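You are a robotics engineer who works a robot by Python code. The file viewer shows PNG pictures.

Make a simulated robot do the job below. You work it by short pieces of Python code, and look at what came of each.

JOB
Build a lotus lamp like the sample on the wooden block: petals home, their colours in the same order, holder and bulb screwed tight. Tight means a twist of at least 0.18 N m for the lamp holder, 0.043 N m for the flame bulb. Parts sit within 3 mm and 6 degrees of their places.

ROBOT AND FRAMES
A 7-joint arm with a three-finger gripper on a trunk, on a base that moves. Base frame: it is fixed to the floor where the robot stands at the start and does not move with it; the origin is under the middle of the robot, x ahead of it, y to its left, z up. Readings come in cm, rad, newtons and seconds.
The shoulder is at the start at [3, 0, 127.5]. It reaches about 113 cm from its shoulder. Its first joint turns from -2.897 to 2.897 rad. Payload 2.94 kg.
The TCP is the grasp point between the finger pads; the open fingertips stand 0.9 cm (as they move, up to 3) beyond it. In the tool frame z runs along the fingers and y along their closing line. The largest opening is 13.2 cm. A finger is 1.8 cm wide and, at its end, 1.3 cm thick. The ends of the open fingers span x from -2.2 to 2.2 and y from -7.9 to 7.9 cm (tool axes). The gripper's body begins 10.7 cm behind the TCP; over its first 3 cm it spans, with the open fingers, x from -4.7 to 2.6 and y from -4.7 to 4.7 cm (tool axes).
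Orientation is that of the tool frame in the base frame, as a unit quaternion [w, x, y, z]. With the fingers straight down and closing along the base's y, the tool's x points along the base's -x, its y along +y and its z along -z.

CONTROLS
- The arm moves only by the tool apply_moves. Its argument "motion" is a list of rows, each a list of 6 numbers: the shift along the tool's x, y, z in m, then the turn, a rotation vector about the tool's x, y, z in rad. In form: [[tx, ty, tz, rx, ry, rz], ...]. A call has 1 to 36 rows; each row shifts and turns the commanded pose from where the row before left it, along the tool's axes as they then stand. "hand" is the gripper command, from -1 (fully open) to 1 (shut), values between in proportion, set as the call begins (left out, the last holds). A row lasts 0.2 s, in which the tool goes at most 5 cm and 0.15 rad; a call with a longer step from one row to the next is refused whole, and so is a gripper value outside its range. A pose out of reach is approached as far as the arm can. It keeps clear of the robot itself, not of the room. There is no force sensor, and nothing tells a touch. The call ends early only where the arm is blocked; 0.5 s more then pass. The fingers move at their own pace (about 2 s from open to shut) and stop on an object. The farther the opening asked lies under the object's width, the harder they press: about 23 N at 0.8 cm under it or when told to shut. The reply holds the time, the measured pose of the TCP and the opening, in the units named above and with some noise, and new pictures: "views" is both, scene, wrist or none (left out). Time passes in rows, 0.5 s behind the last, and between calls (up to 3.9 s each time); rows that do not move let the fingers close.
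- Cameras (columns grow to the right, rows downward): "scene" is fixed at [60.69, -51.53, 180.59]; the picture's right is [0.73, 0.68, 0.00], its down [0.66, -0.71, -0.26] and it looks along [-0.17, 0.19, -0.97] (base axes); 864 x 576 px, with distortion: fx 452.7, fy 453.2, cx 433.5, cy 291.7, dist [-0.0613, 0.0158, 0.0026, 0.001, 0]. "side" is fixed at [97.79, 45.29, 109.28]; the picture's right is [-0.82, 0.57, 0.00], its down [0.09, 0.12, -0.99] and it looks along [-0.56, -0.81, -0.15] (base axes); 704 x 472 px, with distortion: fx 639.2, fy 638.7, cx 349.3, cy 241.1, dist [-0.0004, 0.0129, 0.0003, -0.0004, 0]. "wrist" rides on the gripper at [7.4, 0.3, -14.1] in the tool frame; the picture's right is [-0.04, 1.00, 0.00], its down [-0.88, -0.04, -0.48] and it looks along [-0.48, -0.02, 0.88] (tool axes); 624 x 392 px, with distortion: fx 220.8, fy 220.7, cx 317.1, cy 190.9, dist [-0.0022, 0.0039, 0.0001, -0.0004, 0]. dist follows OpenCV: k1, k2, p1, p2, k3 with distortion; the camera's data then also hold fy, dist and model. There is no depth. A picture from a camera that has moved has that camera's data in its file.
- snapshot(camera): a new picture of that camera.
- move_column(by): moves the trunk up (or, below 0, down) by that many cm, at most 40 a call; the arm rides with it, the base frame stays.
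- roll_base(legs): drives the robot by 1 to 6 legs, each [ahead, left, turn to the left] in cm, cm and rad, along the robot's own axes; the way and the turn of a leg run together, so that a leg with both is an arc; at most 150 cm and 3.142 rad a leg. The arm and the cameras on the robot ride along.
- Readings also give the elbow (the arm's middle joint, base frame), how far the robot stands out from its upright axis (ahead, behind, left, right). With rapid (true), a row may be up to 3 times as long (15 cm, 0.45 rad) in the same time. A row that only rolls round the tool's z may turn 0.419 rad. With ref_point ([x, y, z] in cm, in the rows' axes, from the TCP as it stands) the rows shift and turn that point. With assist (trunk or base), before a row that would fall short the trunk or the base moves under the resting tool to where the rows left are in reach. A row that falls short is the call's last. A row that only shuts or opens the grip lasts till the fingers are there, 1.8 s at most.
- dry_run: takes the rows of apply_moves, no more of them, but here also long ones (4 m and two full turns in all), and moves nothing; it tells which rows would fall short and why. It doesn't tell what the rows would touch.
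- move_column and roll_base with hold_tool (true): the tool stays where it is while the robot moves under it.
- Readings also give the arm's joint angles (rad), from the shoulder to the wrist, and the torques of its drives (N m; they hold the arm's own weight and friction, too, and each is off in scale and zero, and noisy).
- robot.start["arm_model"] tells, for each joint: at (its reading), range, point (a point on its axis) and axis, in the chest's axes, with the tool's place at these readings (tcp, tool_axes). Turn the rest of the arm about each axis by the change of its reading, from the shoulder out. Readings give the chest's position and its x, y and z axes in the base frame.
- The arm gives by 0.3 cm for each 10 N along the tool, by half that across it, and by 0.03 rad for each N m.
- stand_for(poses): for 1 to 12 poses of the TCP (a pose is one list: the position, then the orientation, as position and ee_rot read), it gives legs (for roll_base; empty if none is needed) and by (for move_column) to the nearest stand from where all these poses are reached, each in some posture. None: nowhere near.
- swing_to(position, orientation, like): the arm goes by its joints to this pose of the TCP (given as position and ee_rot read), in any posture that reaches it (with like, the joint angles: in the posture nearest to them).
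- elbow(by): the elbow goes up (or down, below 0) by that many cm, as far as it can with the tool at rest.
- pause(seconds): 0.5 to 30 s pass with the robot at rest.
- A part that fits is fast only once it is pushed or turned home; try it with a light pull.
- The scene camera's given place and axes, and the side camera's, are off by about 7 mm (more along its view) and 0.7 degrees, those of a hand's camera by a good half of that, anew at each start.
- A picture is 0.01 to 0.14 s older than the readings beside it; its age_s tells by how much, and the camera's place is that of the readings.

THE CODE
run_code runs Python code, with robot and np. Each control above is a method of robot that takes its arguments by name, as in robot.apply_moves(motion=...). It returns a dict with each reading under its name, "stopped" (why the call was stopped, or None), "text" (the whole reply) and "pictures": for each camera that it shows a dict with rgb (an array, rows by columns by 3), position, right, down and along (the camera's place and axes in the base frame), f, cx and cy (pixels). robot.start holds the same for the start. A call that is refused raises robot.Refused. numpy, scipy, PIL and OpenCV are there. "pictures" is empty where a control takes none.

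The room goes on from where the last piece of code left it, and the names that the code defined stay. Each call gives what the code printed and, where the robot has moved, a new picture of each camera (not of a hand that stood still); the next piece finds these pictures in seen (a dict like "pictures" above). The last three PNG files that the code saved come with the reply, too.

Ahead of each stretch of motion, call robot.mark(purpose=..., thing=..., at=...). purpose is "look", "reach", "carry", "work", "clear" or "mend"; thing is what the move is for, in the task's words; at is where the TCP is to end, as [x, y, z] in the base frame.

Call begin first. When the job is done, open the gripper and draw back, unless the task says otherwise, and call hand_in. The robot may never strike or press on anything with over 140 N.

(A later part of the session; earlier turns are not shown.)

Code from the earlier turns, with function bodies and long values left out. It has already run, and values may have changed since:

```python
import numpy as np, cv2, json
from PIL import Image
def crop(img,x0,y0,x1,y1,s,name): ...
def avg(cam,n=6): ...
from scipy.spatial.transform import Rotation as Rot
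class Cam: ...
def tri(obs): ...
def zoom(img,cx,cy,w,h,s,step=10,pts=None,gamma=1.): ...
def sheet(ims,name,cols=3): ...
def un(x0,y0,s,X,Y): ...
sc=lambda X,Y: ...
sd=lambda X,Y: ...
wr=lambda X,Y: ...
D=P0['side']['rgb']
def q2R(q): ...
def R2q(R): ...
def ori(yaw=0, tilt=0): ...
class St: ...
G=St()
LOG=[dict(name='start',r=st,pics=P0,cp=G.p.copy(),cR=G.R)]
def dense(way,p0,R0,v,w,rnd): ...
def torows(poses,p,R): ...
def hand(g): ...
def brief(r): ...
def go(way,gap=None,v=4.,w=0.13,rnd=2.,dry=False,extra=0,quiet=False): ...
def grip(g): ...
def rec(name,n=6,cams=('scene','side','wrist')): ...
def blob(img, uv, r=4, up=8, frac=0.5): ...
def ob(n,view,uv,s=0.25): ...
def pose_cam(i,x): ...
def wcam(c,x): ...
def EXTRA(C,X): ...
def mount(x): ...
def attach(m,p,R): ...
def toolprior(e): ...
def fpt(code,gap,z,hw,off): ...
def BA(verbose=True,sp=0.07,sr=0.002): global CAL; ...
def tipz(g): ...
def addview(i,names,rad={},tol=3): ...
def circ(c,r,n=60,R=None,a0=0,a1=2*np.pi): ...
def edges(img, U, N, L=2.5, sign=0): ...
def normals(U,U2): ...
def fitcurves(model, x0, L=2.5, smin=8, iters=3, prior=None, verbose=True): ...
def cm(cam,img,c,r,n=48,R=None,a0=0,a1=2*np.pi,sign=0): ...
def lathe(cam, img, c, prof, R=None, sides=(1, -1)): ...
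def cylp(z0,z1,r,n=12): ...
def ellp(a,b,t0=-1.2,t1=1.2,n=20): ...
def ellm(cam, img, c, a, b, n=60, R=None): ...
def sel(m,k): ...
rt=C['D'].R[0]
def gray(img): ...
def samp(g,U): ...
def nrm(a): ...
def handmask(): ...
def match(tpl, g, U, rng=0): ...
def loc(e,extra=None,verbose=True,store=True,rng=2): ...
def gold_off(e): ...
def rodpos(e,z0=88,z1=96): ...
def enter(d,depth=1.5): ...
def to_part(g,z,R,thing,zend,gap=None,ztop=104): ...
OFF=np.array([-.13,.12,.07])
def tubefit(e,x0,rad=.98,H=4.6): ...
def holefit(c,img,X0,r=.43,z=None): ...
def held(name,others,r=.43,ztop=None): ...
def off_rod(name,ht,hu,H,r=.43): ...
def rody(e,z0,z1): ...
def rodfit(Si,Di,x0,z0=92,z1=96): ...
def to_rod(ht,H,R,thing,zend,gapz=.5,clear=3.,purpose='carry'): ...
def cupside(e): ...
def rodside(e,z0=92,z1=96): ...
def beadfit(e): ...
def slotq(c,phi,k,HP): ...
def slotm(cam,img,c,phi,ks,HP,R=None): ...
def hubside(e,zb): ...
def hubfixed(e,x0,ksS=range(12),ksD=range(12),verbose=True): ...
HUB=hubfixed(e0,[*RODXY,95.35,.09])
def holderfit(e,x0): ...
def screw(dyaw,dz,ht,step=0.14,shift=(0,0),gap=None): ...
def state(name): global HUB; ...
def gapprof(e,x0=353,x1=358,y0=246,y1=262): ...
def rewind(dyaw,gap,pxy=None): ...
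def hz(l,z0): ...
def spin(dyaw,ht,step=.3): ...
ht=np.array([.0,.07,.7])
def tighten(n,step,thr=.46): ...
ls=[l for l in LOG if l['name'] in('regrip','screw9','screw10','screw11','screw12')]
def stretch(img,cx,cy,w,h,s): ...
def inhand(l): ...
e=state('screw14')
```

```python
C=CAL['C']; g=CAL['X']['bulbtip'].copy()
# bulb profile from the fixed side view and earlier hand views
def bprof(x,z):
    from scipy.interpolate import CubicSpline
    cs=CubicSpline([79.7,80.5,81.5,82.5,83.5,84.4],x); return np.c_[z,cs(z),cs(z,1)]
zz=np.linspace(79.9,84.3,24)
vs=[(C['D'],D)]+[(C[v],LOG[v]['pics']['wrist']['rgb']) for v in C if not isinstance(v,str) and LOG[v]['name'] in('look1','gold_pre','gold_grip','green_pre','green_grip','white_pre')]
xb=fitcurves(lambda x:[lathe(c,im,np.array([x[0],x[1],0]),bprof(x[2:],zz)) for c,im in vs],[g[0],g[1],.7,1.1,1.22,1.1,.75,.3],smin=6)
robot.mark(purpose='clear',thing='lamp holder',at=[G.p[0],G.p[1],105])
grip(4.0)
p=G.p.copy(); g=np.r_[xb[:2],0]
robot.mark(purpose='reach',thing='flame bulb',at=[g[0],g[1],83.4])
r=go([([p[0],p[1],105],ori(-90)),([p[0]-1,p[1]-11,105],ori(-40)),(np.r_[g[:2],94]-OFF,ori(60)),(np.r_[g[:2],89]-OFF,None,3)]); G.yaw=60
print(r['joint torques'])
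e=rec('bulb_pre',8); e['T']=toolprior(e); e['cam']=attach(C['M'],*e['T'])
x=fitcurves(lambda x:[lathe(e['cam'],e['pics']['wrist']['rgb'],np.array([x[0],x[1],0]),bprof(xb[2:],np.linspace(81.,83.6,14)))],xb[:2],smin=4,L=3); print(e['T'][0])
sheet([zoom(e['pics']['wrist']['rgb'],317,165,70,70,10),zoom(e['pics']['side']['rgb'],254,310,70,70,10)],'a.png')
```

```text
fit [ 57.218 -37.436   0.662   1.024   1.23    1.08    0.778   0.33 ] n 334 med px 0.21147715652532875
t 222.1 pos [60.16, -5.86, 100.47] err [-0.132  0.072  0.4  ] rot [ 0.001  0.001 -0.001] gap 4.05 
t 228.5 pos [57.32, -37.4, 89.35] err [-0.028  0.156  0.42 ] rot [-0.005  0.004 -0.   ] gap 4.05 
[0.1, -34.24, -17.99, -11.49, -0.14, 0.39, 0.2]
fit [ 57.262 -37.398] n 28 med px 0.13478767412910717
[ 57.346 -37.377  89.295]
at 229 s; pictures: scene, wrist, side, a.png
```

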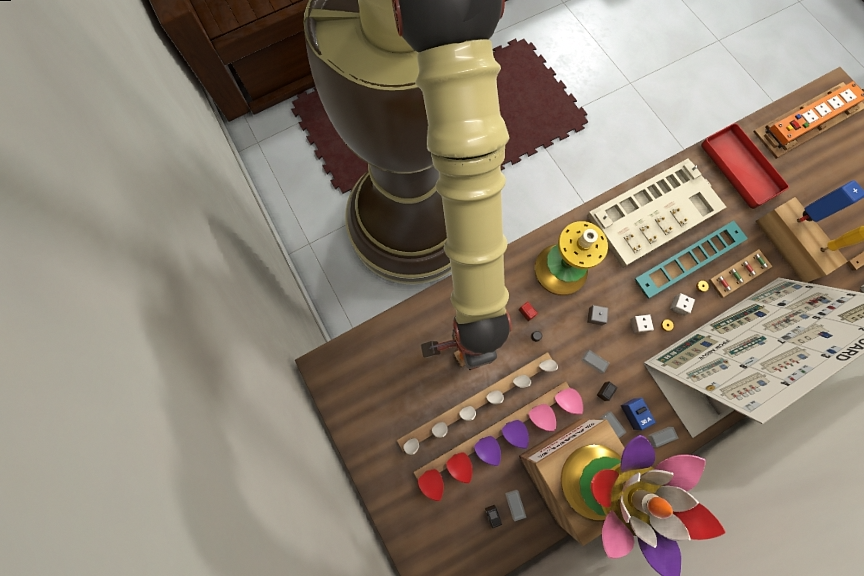

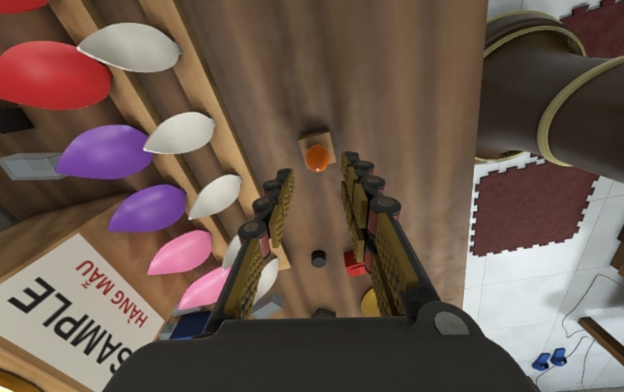

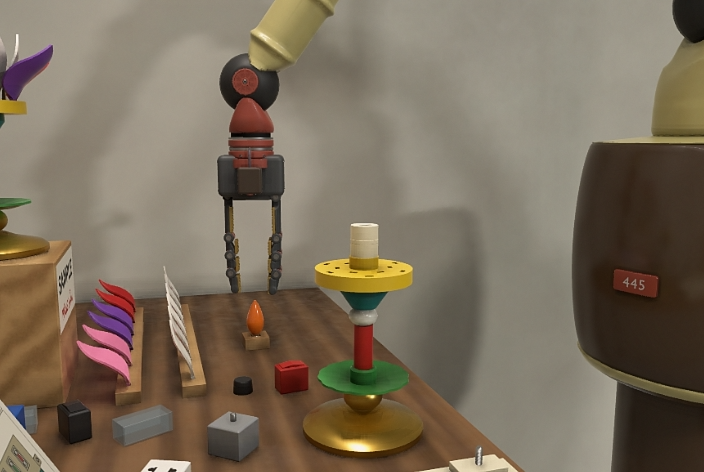

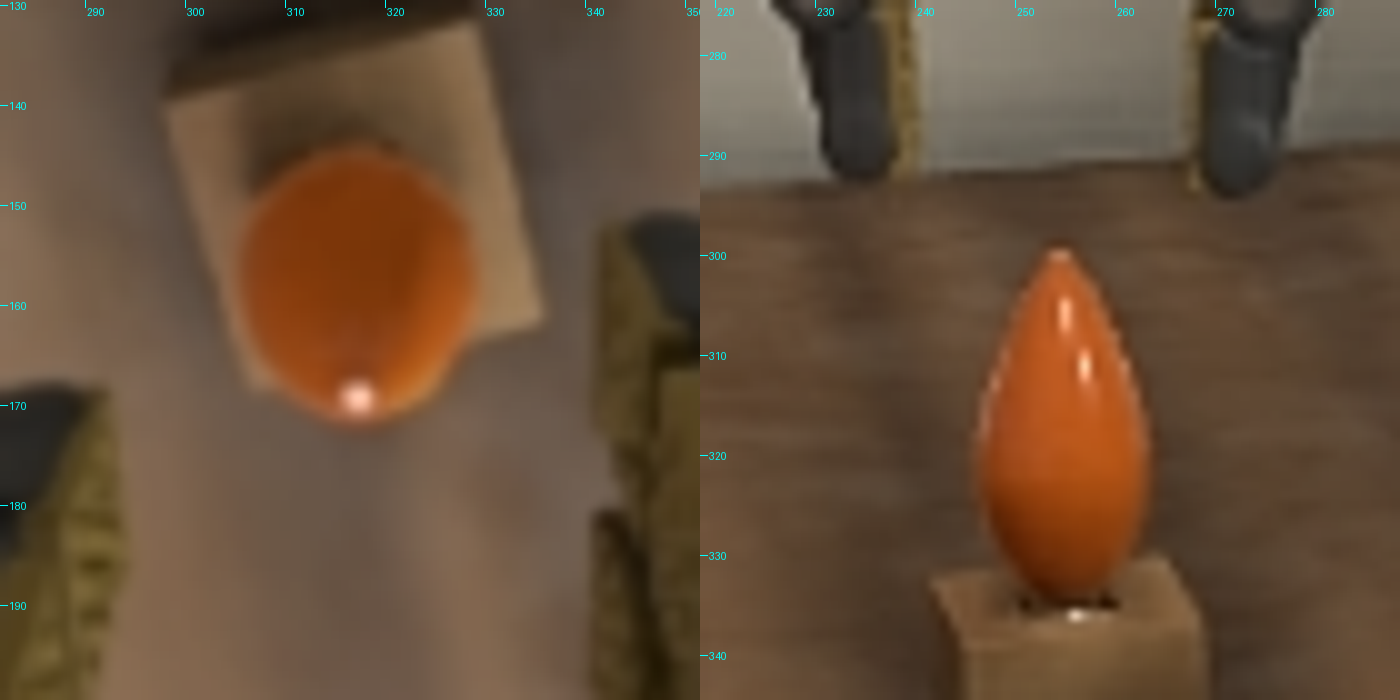

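```python
go([(np.r_[G.p[:2]+[-.04,-.09],83.15],None,1.5)])
grip(1.95)
e=rec('bulb_grip',8); e['T']=toolprior(e); e['cam']=attach(C['M'],*e['T'])
sheet([zoom(e['pics']['wrist']['rgb'],317,180,70,70,10),zoom(e['pics']['side']['rgb'],254,315,70,70,10)],'a.png')
def bulbfit(e,x0,zs=np.linspace(80.,84.2,22),verbose=True):
    # x: belly centre xyz, tilt rx, ry
    def mod(x):
        R=Rot.from_rotvec([x[3],x[4],0]); pr=bprof(xb[2:],zs); pr[:,0]-=81.5; pw=bprof(xb[2:],np.linspace(80.9,83.8,20)); pw[:,0]-=81.5
        return [lathe(e['cam'],e['pics']['wrist']['rgb'],np.array(x[:3]),pw,R),lathe(C['D'],e['pics']['side']['rgb'],np.array(x[:3]),pr,R)]
    x=fitcurves(mod,x0,smin=3,verbose=verbose); return x,mod(x)
x,m=bulbfit(e,[*xb[:2],81.5,0,0]); print(e['T'][1].inv().apply(x[:3]-e['T'][0]))
```

```text
t 230.1 pos [57.32, -37.58, 83.67] err [0.012 0.066 0.52 ] rot [-0.005  0.004 -0.   ] gap 4.05 
t 231.1 pos [57.27, -37.53, 83.67] err [-0.038  0.116  0.52 ] rot [-0.005  0.001 -0.   ] gap 2.36 
fit [ 57.198 -37.349  81.232   0.019   0.02 ] n 77 med px 0.2727873733180315
[-0.143  0.119  2.345]
at 231 s; pictures: scene, wrist, side, a.png
```

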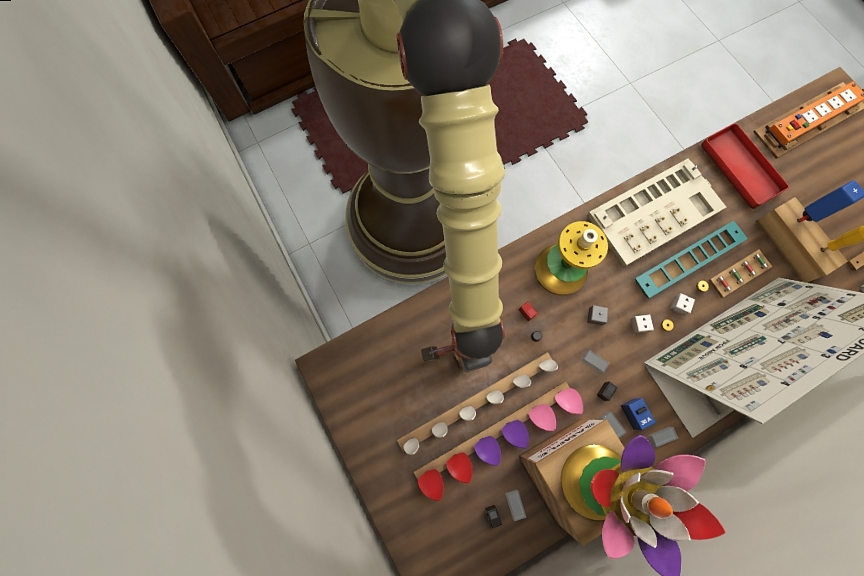

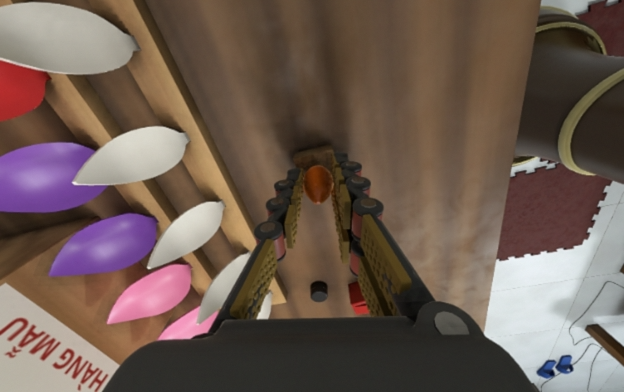

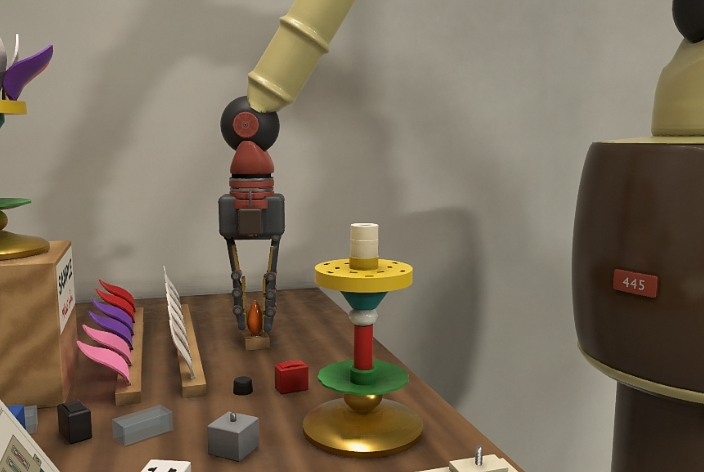

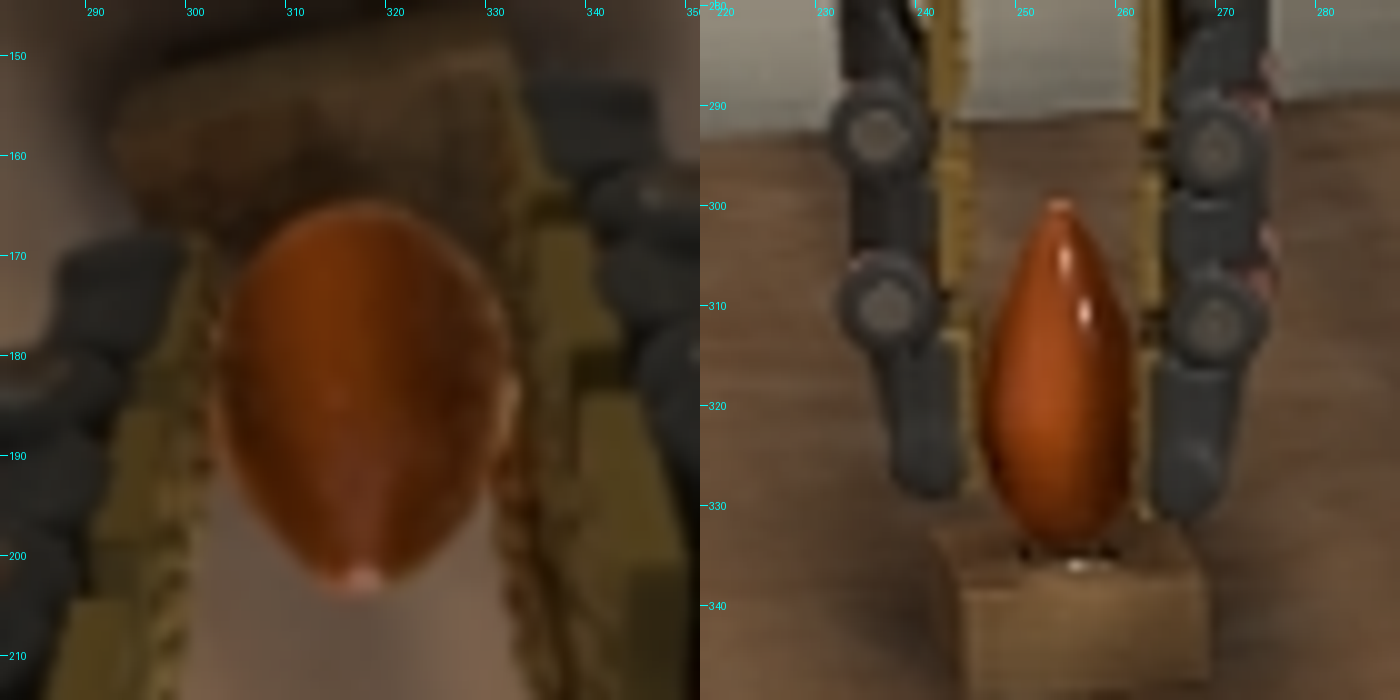

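```python
HUB=hubfixed(LOG[-2],np.r_[HUB[:3],.03])
RODXY=HUB[:2]-[.05,0.]
ht=np.array([-.05,.09,2.1]); Rp=ori(158)
tgt=np.r_[HUB[:2]+[-.04,-.02],106.0]-Rp.apply(ht)*[1,1,0]-np.array([-.07,.07,.3]); p=G.p.copy()
robot.mark(purpose='carry',thing='flame bulb',at=[tgt[0],tgt[1],104.3])
r=go([([p[0],p[1],86.5],None,1.5),([p[0],p[1],92],ori(68)),([58.5,-19,108],ori(125)),([tgt[0],tgt[1],108.5],Rp),(tgt,None,1.2)]); G.yaw=158
e=rec('bulb_hover',10); loc(e)
sheet([zoom(e['pics']['wrist']['rgb'],317,170,100,100,7),zoom(e['pics']['side']['rgb'],364,200,87,87,8)],'a.png')
```

```text
fit [60.345 -6.014 95.267  0.028] n 238 med px 0.12496207759141575
t 236.4 pos [60.21, -6.1, 106.23] err [-0.245 -0.06   0.53 ] rot [-0.002 -0.002  0.   ] gap 2.36 
loc n 49 med 0.16 true [ 60.4    -6.009 106.086] true-cmd [-0.055  0.03   0.386] [-0.001  0.004 -0.002] dprior [ 0.122  0.024 -0.117]
at 236 s; pictures: scene, wrist, side, a.png
```

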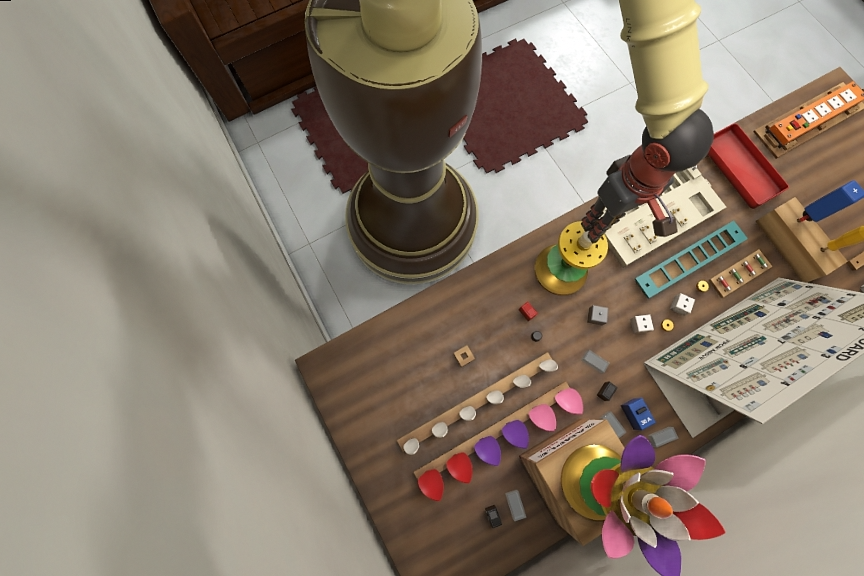

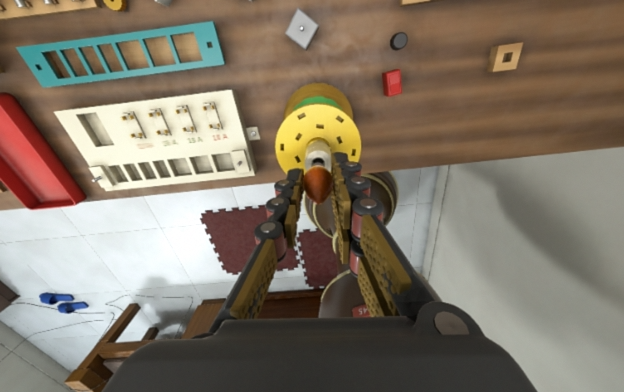

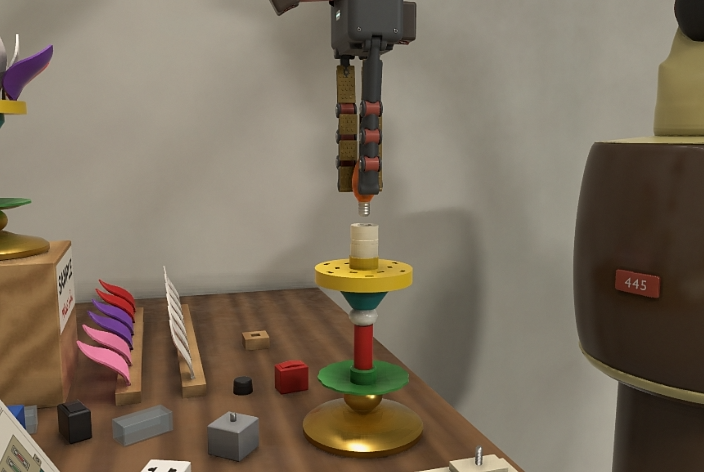

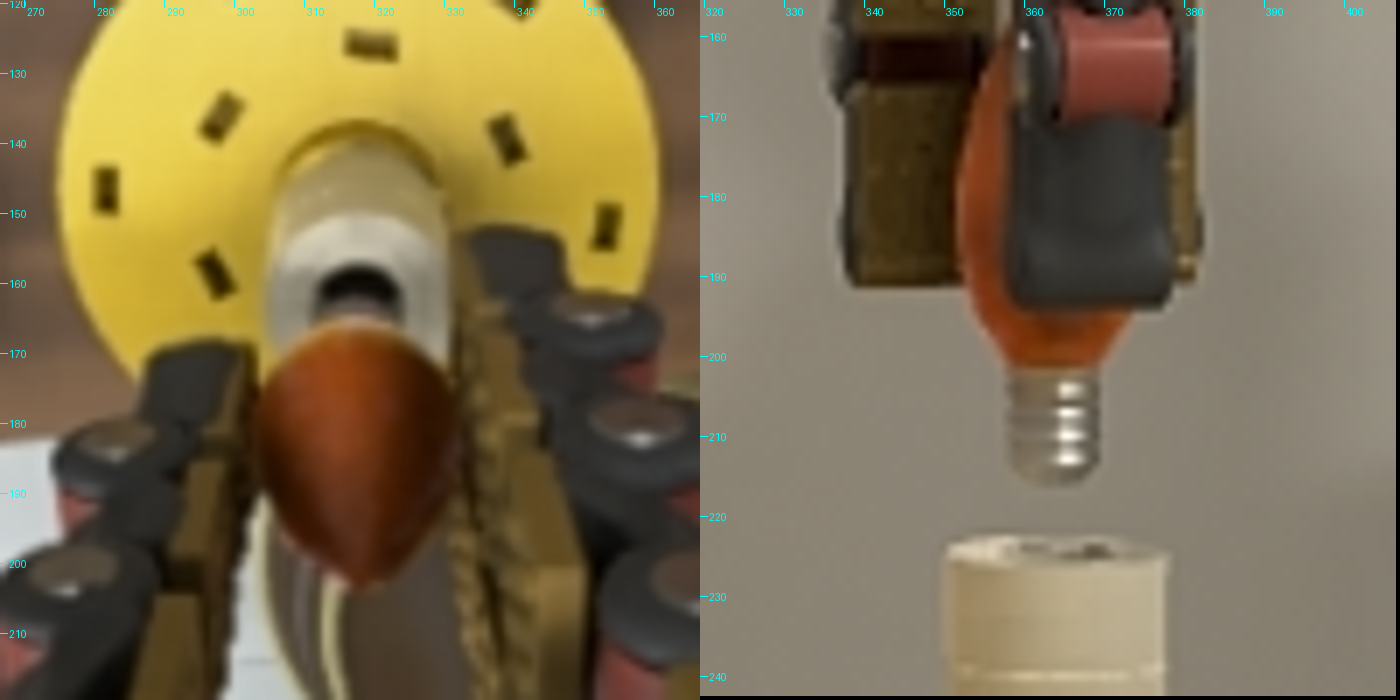

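```python
def capfit(e):
    Di=e['pics']['side']['rgb']; z=e['T'][0][2]
    a=fitcurves(lambda x:[lathe(C['D'],Di,np.r_[HUB[:2],0]+rt*x[0],cylp(max(z-5.1,99.95),z-4.2,x[1],14))],[0,.58],smin=3,verbose=False)
    b=fitcurves(lambda x:[lathe(C['D'],Di,np.r_[HUB[:2],0]+rt*x[0],cylp(97,99.4,x[1],20))],[0,1.39],smin=3,verbose=False); print('cap',a,'holder',b)
capfit(e)
robot.mark(purpose='work',thing='flame bulb',at=[G.p[0],G.p[1],104])
go([(G.p+[-.02,0,-.6],None,.3),(G.p+[-.02,0,-1.55],None,.18)],rnd=1)
e=rec('bulb_in',8); loc(e); capfit(e); print(G.last['joint torques'],LOG[-2]['r']['joint torques'])
sheet([zoom(e['pics']['wrist']['rgb'],317,170,100,100,7),zoom(e['pics']['side']['rgb'],364,205,87,87,8)],'a.png')
```

```text
cap [0.013 0.582] holder [0.029 1.421]
t 238.2 pos [60.3, -5.92, 104.61] err [-0.135  0.12   0.46 ] rot [-0.001 -0.004  0.   ] gap 2.36 
loc n 48 med 0.23 true [ 60.353  -6.008 104.621] true-cmd [-0.082  0.032  0.471] [-0.001  0.004 -0.002] dprior [ 0.102 -0.079 -0.043]
cap [-0.06   0.453] holder [0.027 1.422]
[0.13, -27.92, -22.13, -11.07, -0.09, -0.22, 0.22] [-0.72, -26.3, -21.57, -11.1, -0.45, 0.16, 0.36]
at 238 s; pictures: scene, wrist, side, a.png
```

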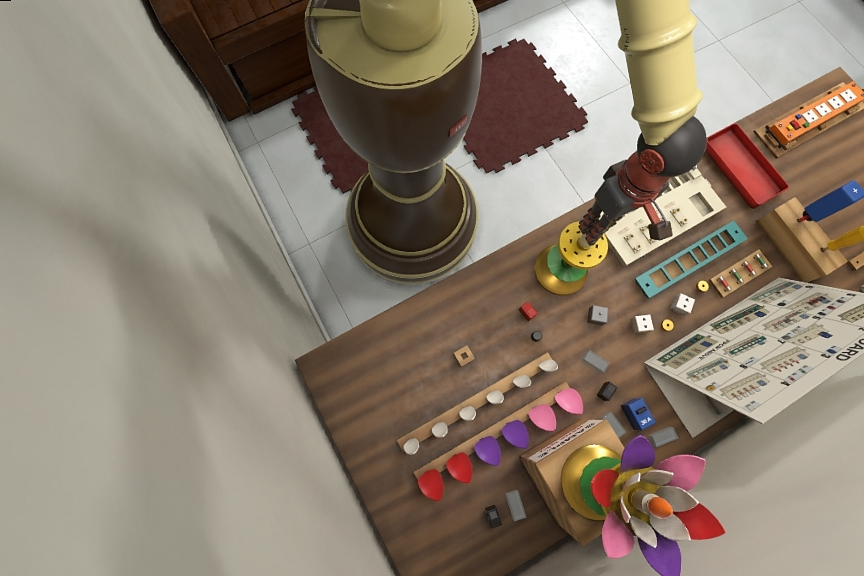

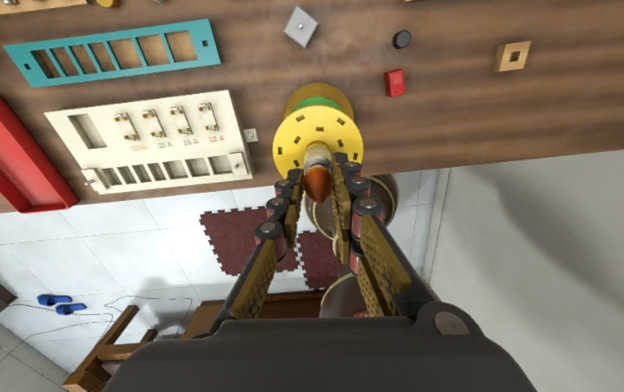

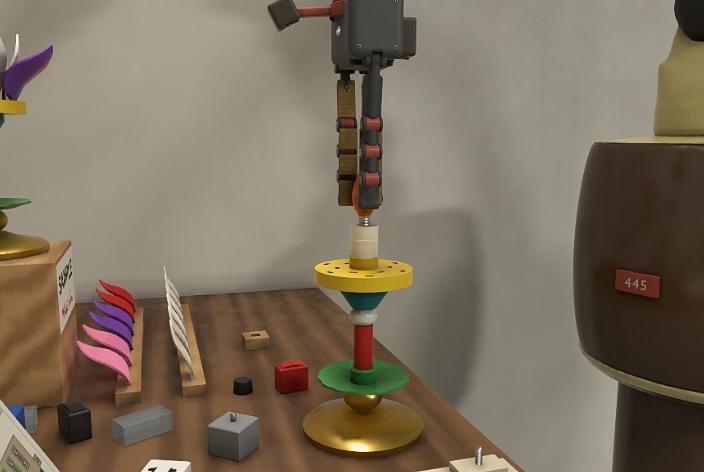

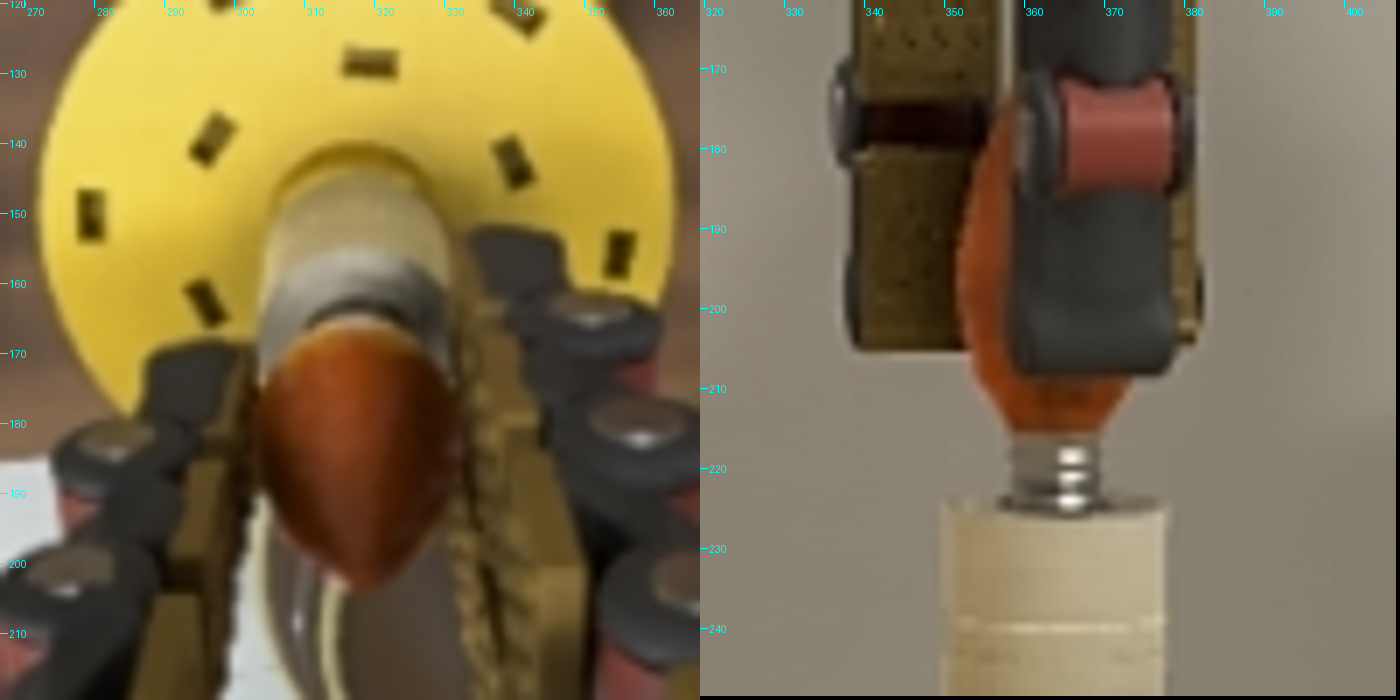

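```python
def neck(e):
    a=e['pics']['side']['rgb'][205:228,360:364].astype(float).mean(1); v=(a[:,0]-a[:,2])/(a.sum(1)); 
    k=np.where((v[:-1]>.27)&(v[1:]<=.27))[0][-1]; y=205+k+(v[k]-.27)/(v[k]-v[k+1]); return y
print(neck(e))
go([(G.p+[0,0,-.4],None,.14)],rnd=1)
e=rec('bulb_in2',8); loc(e); print(G.last['joint torques'],neck(e))
```

```text
215.69443623305918
t 239.1 pos [60.29, -5.93, 104.6] err [-0.145  0.11   0.85 ] rot [-0.  0.  0.] gap 2.36 
loc n 49 med 0.22 true [ 60.288  -6.012 104.493] true-cmd [-0.148  0.027  0.743] [-0.     0.001 -0.002] dprior [ 0.032 -0.09  -0.065]
[-0.21, -22.89, -18.18, -9.65, -0.44, -0.07, 0.4] 216.91425923440804
at 239 s; pictures: scene, wrist, side
```

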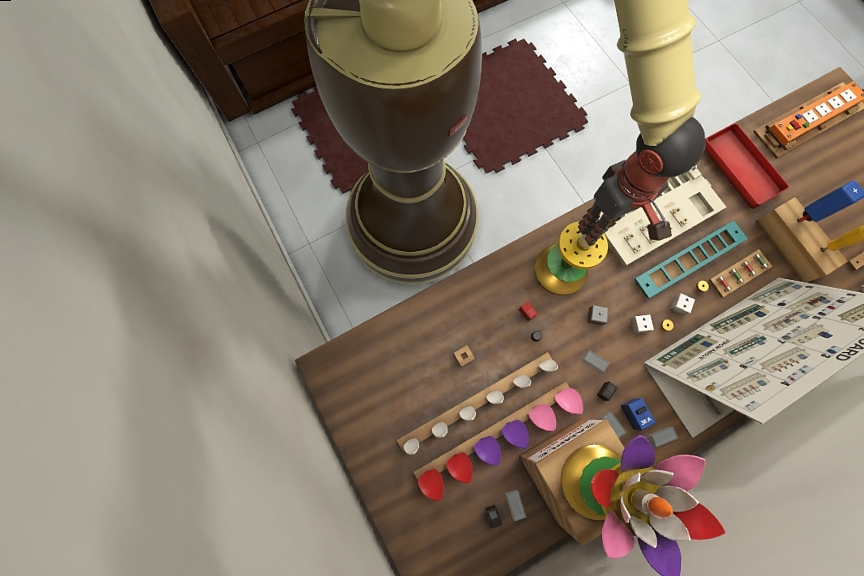

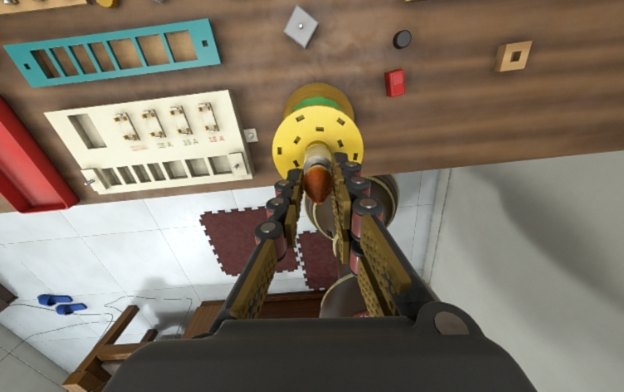

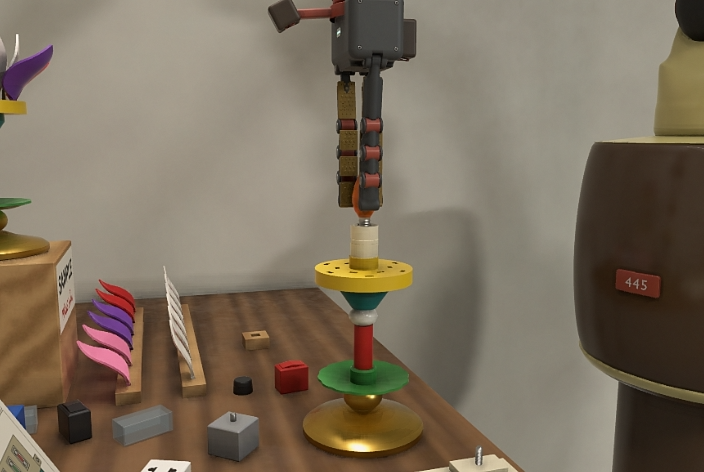

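```python
ht=np.array([-.05,.09,2.1])
def bstate(name):
    e=rec(name,6); loc(e); print('neck y',neck(e).round(2))
    sheet([zoom(e['pics']['wrist']['rgb'],317,170,100,100,7),zoom(e['pics']['side']['rgb'],364,205,87,87,8)],'a.png'); return e
spin(-138,ht,.25)
e=bstate('bulb1')
```

```text
t 241.5 pos [60.15, -5.98, 104.57] err [-0.189  0.226  0.82 ] rot [ 0.001  0.004 -0.003] gap 2.36 
yaw 20 q7 -0.463 tq [0.66, -24.53, -18.23, -9.16, -0.53, -0.21, 0.31]
loc n 62 med 0.15 true [ 60.209  -6.057 104.438] true-cmd [-0.13   0.149  0.688] [-0.     0.002  0.017] dprior [ 0.036 -0.063 -0.105]
neck y 217.84
at 242 s; pictures: scene, wrist, side, a.png
```

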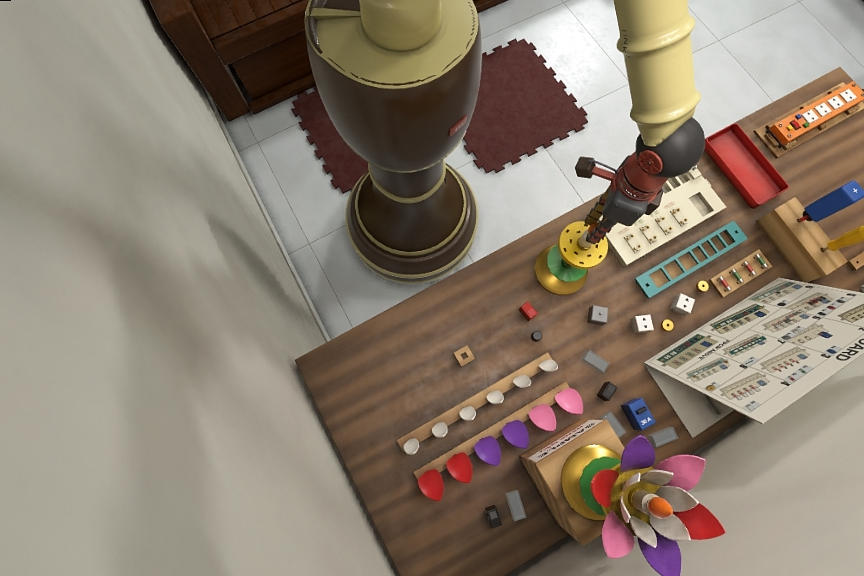

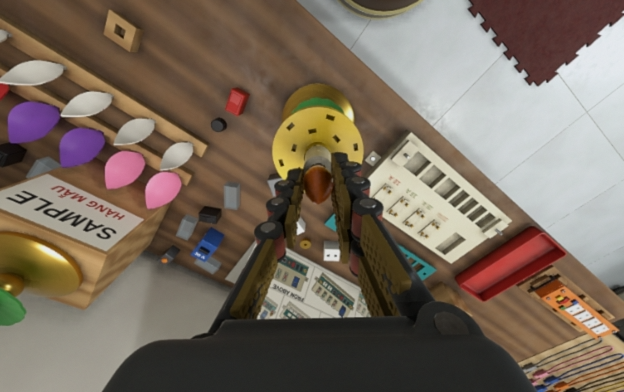

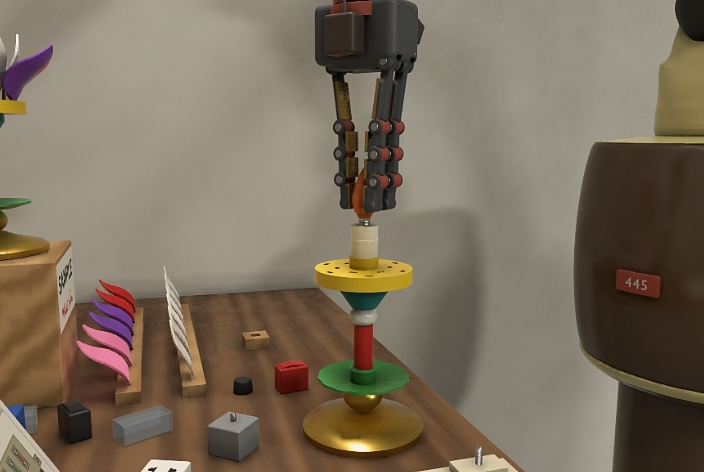

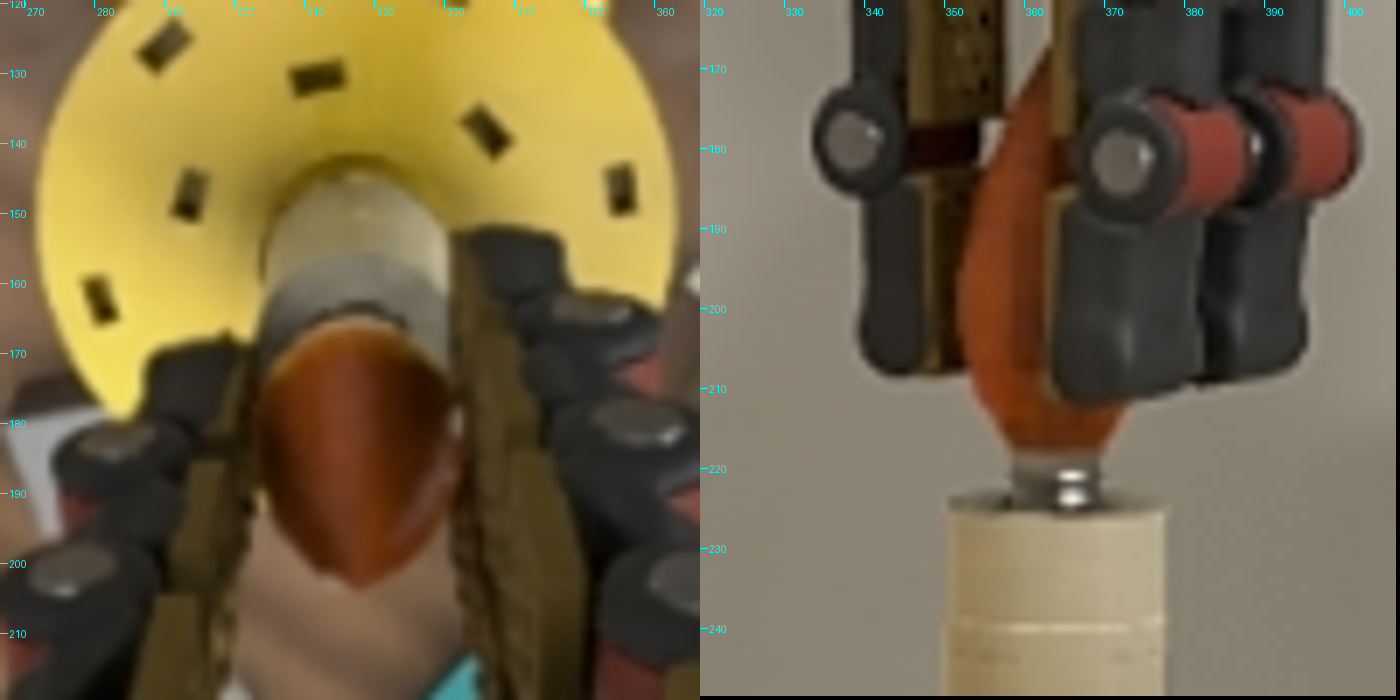

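```python
spin(-190,ht,.3)
e=bstate('bulb2')
AX=(G.p+G.R.apply(ht))[:2]
rewind(328,3.3,np.r_[AX-ori(158).apply(ht)[:2],G.p[2]])
grip(1.95)
e=bstate('bulb3')
screw(-30,-.3,ht)
spin(-108,ht,.3)
e=bstate('bulb4')
```

```text
t 244.4 pos [60.28, -5.95, 104.46] err [-0.109  0.057  0.71 ] rot [-0.002 -0.     0.   ] gap 2.36 
yaw -170 q7 2.861 tq [-1.04, -24.22, -19.3, -9.69, 0.08, 0.13, 0.31]
loc n 32 med 0.21 true [ 60.3    -5.967 104.254] true-cmd [-0.089  0.04   0.504] [-0.002  0.001  0.006] dprior [-0.038 -0.09  -0.126]
neck y 219.52
t 245.3 pos [60.2, -5.88, 104.36] err [-0.189  0.127  0.61 ] rot [-0.002 -0.002  0.   ] gap 3.28 
t 249.0 pos [60.32, -5.98, 104.29] err [-0.115  0.06   0.54 ] rot [-0.003 -0.004 -0.002] gap 3.28 
q7 -2.864
t 250.4 pos [60.12, -5.88, 104.12] err [-0.315  0.16   0.37 ] rot [-0.    -0.002 -0.002] gap 2.38 
loc n 46 med 0.2 true [ 60.31   -6.017 104.076] true-cmd [-0.125  0.022  0.326] [-0.001  0.002 -0.001] dprior [ 0.151 -0.159 -0.015]
neck y 219.5
t 251.6 pos [60.13, -5.9, 104.09] err [-0.327  0.188  0.64 ] rot [-0.004 -0.003 -0.003] gap 2.38 
yaw 128 q7 -2.346 tq [-0.54, -23.63, -19.21, -10.09, -0.39, -0.25, 0.27]
t 253.4 pos [60.11, -6.04, 104.12] err [-0.229  0.166  0.67 ] rot [-0.002 -0.     0.001] gap 2.38 
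yaw 20 q7 -0.461 tq [0.39, -24.86, -18.83, -9.24, -0.52, -0.09, 0.31]
loc n 62 med 0.14 true [ 60.18   -6.051 103.99 ] true-cmd [-0.159  0.155  0.54 ] [0.003 0.003 0.004] dprior [ 0.004 -0.077 -0.087]
neck y 220.6
at 253 s; pictures: scene, wrist, side, a.png
```

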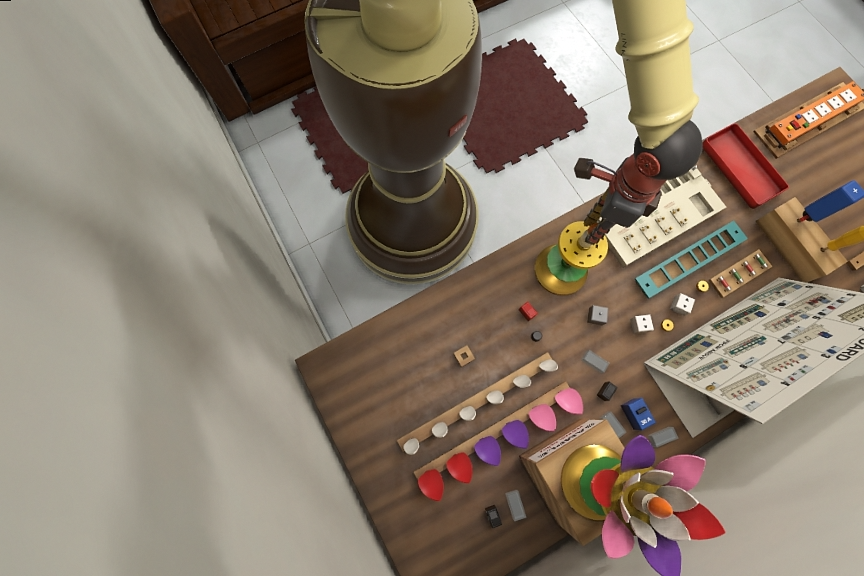

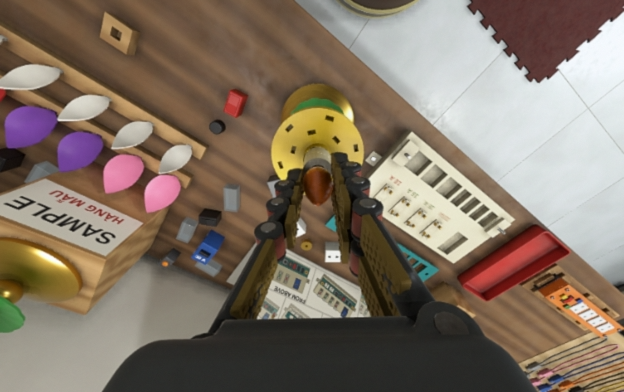

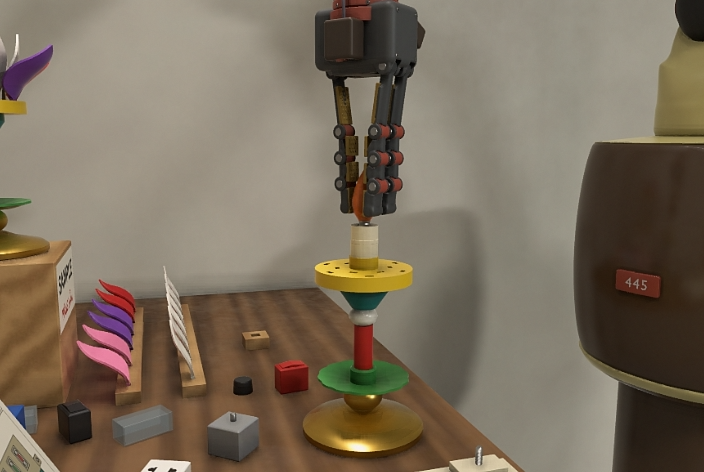

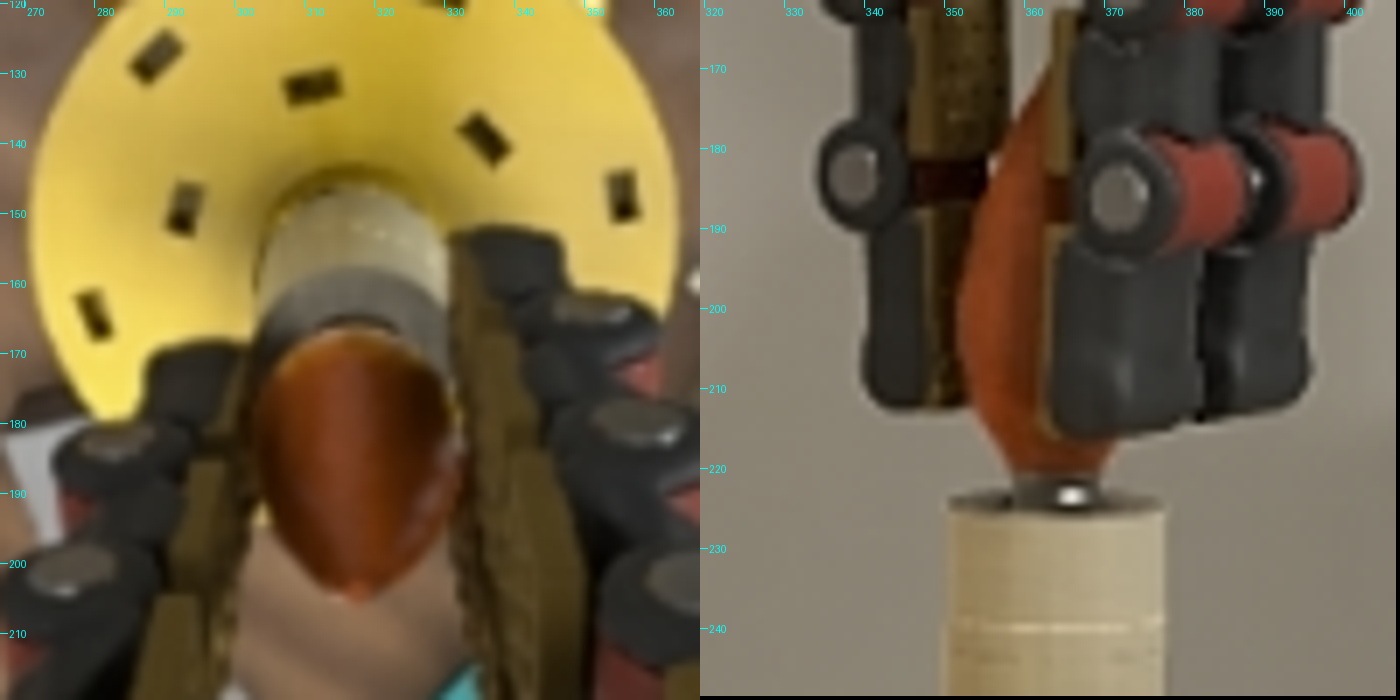

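```python
spin(-190,ht,.3)
e=bstate('bulb5')
```

```text
t 256.3 pos [60.37, -5.98, 103.92] err [-0.019  0.027  0.47 ] rot [-0.004  0.004 -0.002] gap 2.38 
yaw -170 q7 2.866 tq [-0.82, -24.91, -19.56, -8.75, 0.07, 0.74, 0.27]
loc n 31 med 0.21 true [ 60.3    -5.973 103.808] true-cmd [-0.089  0.034  0.358] [-0.004 -0.004  0.001] dprior [-0.003 -0.053 -0.08 ]
neck y 222.12
at 256 s; pictures: scene, wrist, side, a.png
```

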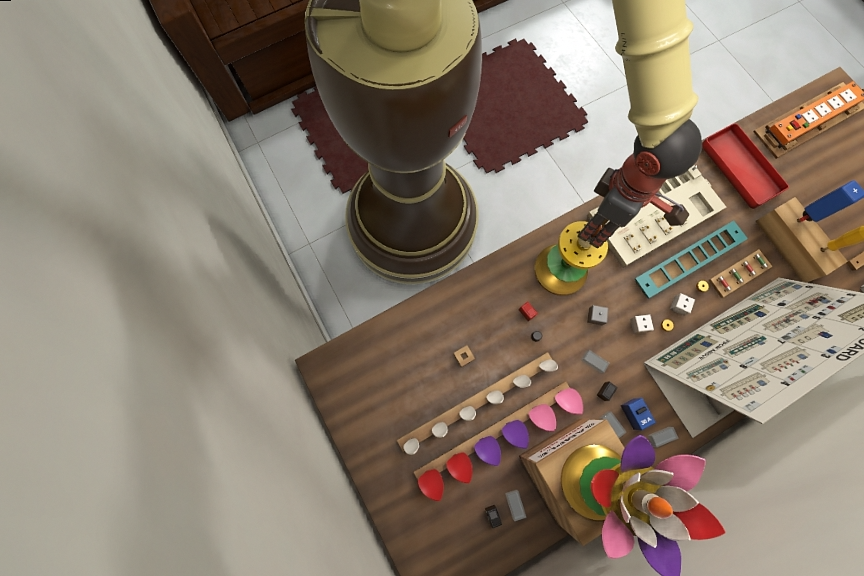

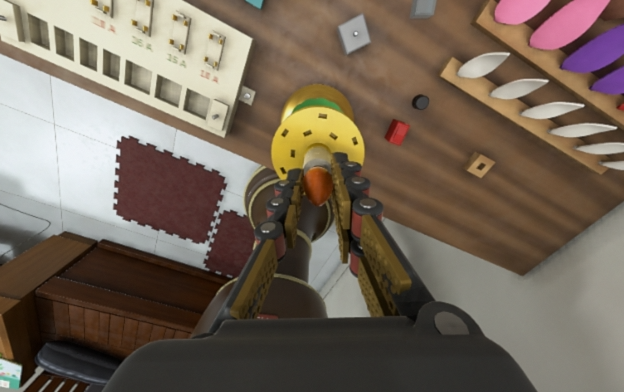

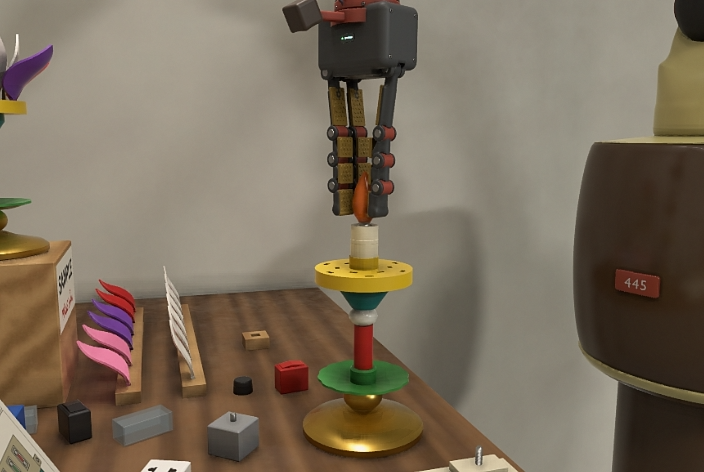

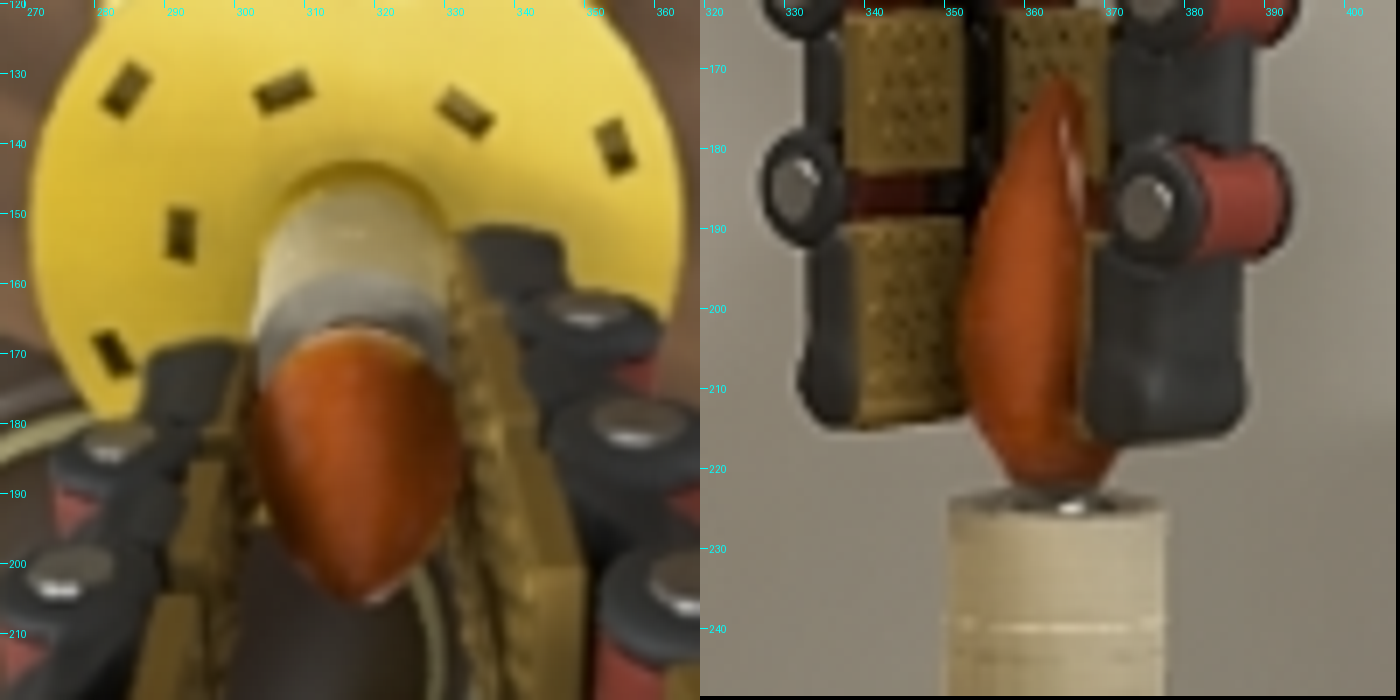

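```python
AX=(G.p+G.R.apply(ht))[:2]
rewind(328,3.3,np.r_[AX-ori(158).apply(ht)[:2],G.p[2]+.05])
grip(1.95)
e=bstate('bulb6'); n0=neck(e)
screw(-50,-.3,ht)
def binhand(l):
    M=CAL['C']['M']; pw=bprof(xb[2:],np.linspace(80.9,83.8,20)); pw[:,0]-=81.5
    return fitcurves(lambda x:[lathe(M,l['pics']['wrist']['rgb'],np.array([x[0],x[1],2.0]),pw,Rot.from_rotvec([np.pi,0,0]))],[-.05,.09],smin=3,verbose=False)
print(binhand(e))
for k in range(6):
    e=rec('bulb7',4); n1=neck(e); print('neck',n1.round(2),'adv',(n1-n0).round(2),binhand(e))
    if n1-n0<.15: break
    n0=n1; spin(-45,ht,.2)
e=bstate('bulb8')
```

```text
t 257.3 pos [60.15, -5.96, 103.94] err [-0.239  0.047  0.49 ] rot [ 0.002 -0.002  0.   ] gap 3.28 
t 260.9 pos [60.25, -5.94, 103.97] err [-0.185  0.1    0.47 ] rot [-0.003 -0.006 -0.004] gap 3.28 
q7 -2.864
t 262.2 pos [60.33, -5.95, 103.98] err [-0.105  0.09   0.48 ] rot [ 0.002  0.002 -0.004] gap 2.41 
loc n 46 med 0.2 true [ 60.343  -6.025 103.774] true-cmd [-0.092  0.014  0.274] [ 0.    -0.     0.001] dprior [ 0.043 -0.1   -0.161]
neck y 222.08
t 264.1 pos [60.19, -5.94, 103.89] err [-0.266  0.184  0.69 ] rot [0.003 0.    0.003] gap 2.41 
yaw 108 q7 -1.991 tq [-0.31, -24.19, -19.77, -9.87, -0.47, -0.22, 0.36]
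[-0.047  0.064]
neck 222.72 adv 0.65 [-0.098  0.051]
t 265.3 pos [60.24, -6.07, 103.93] err [-0.173  0.12   0.73 ] rot [ 0.001  0.003 -0.   ] gap 2.41 
yaw 63 q7 -1.206 tq [0.11, -25.05, -20.62, -10.76, -0.35, -0.38, 0.37]
neck 222.73 adv 0.0 [-0.112  0.052]
loc n 22 med 0.19 true [ 60.216  -6.088 103.83 ] true-cmd [-0.196  0.102  0.63 ] [-0.004  0.002  0.008] dprior [-0.028 -0.078 -0.066]
neck y 222.73
at 265 s; pictures: scene, wrist, side, a.png
```

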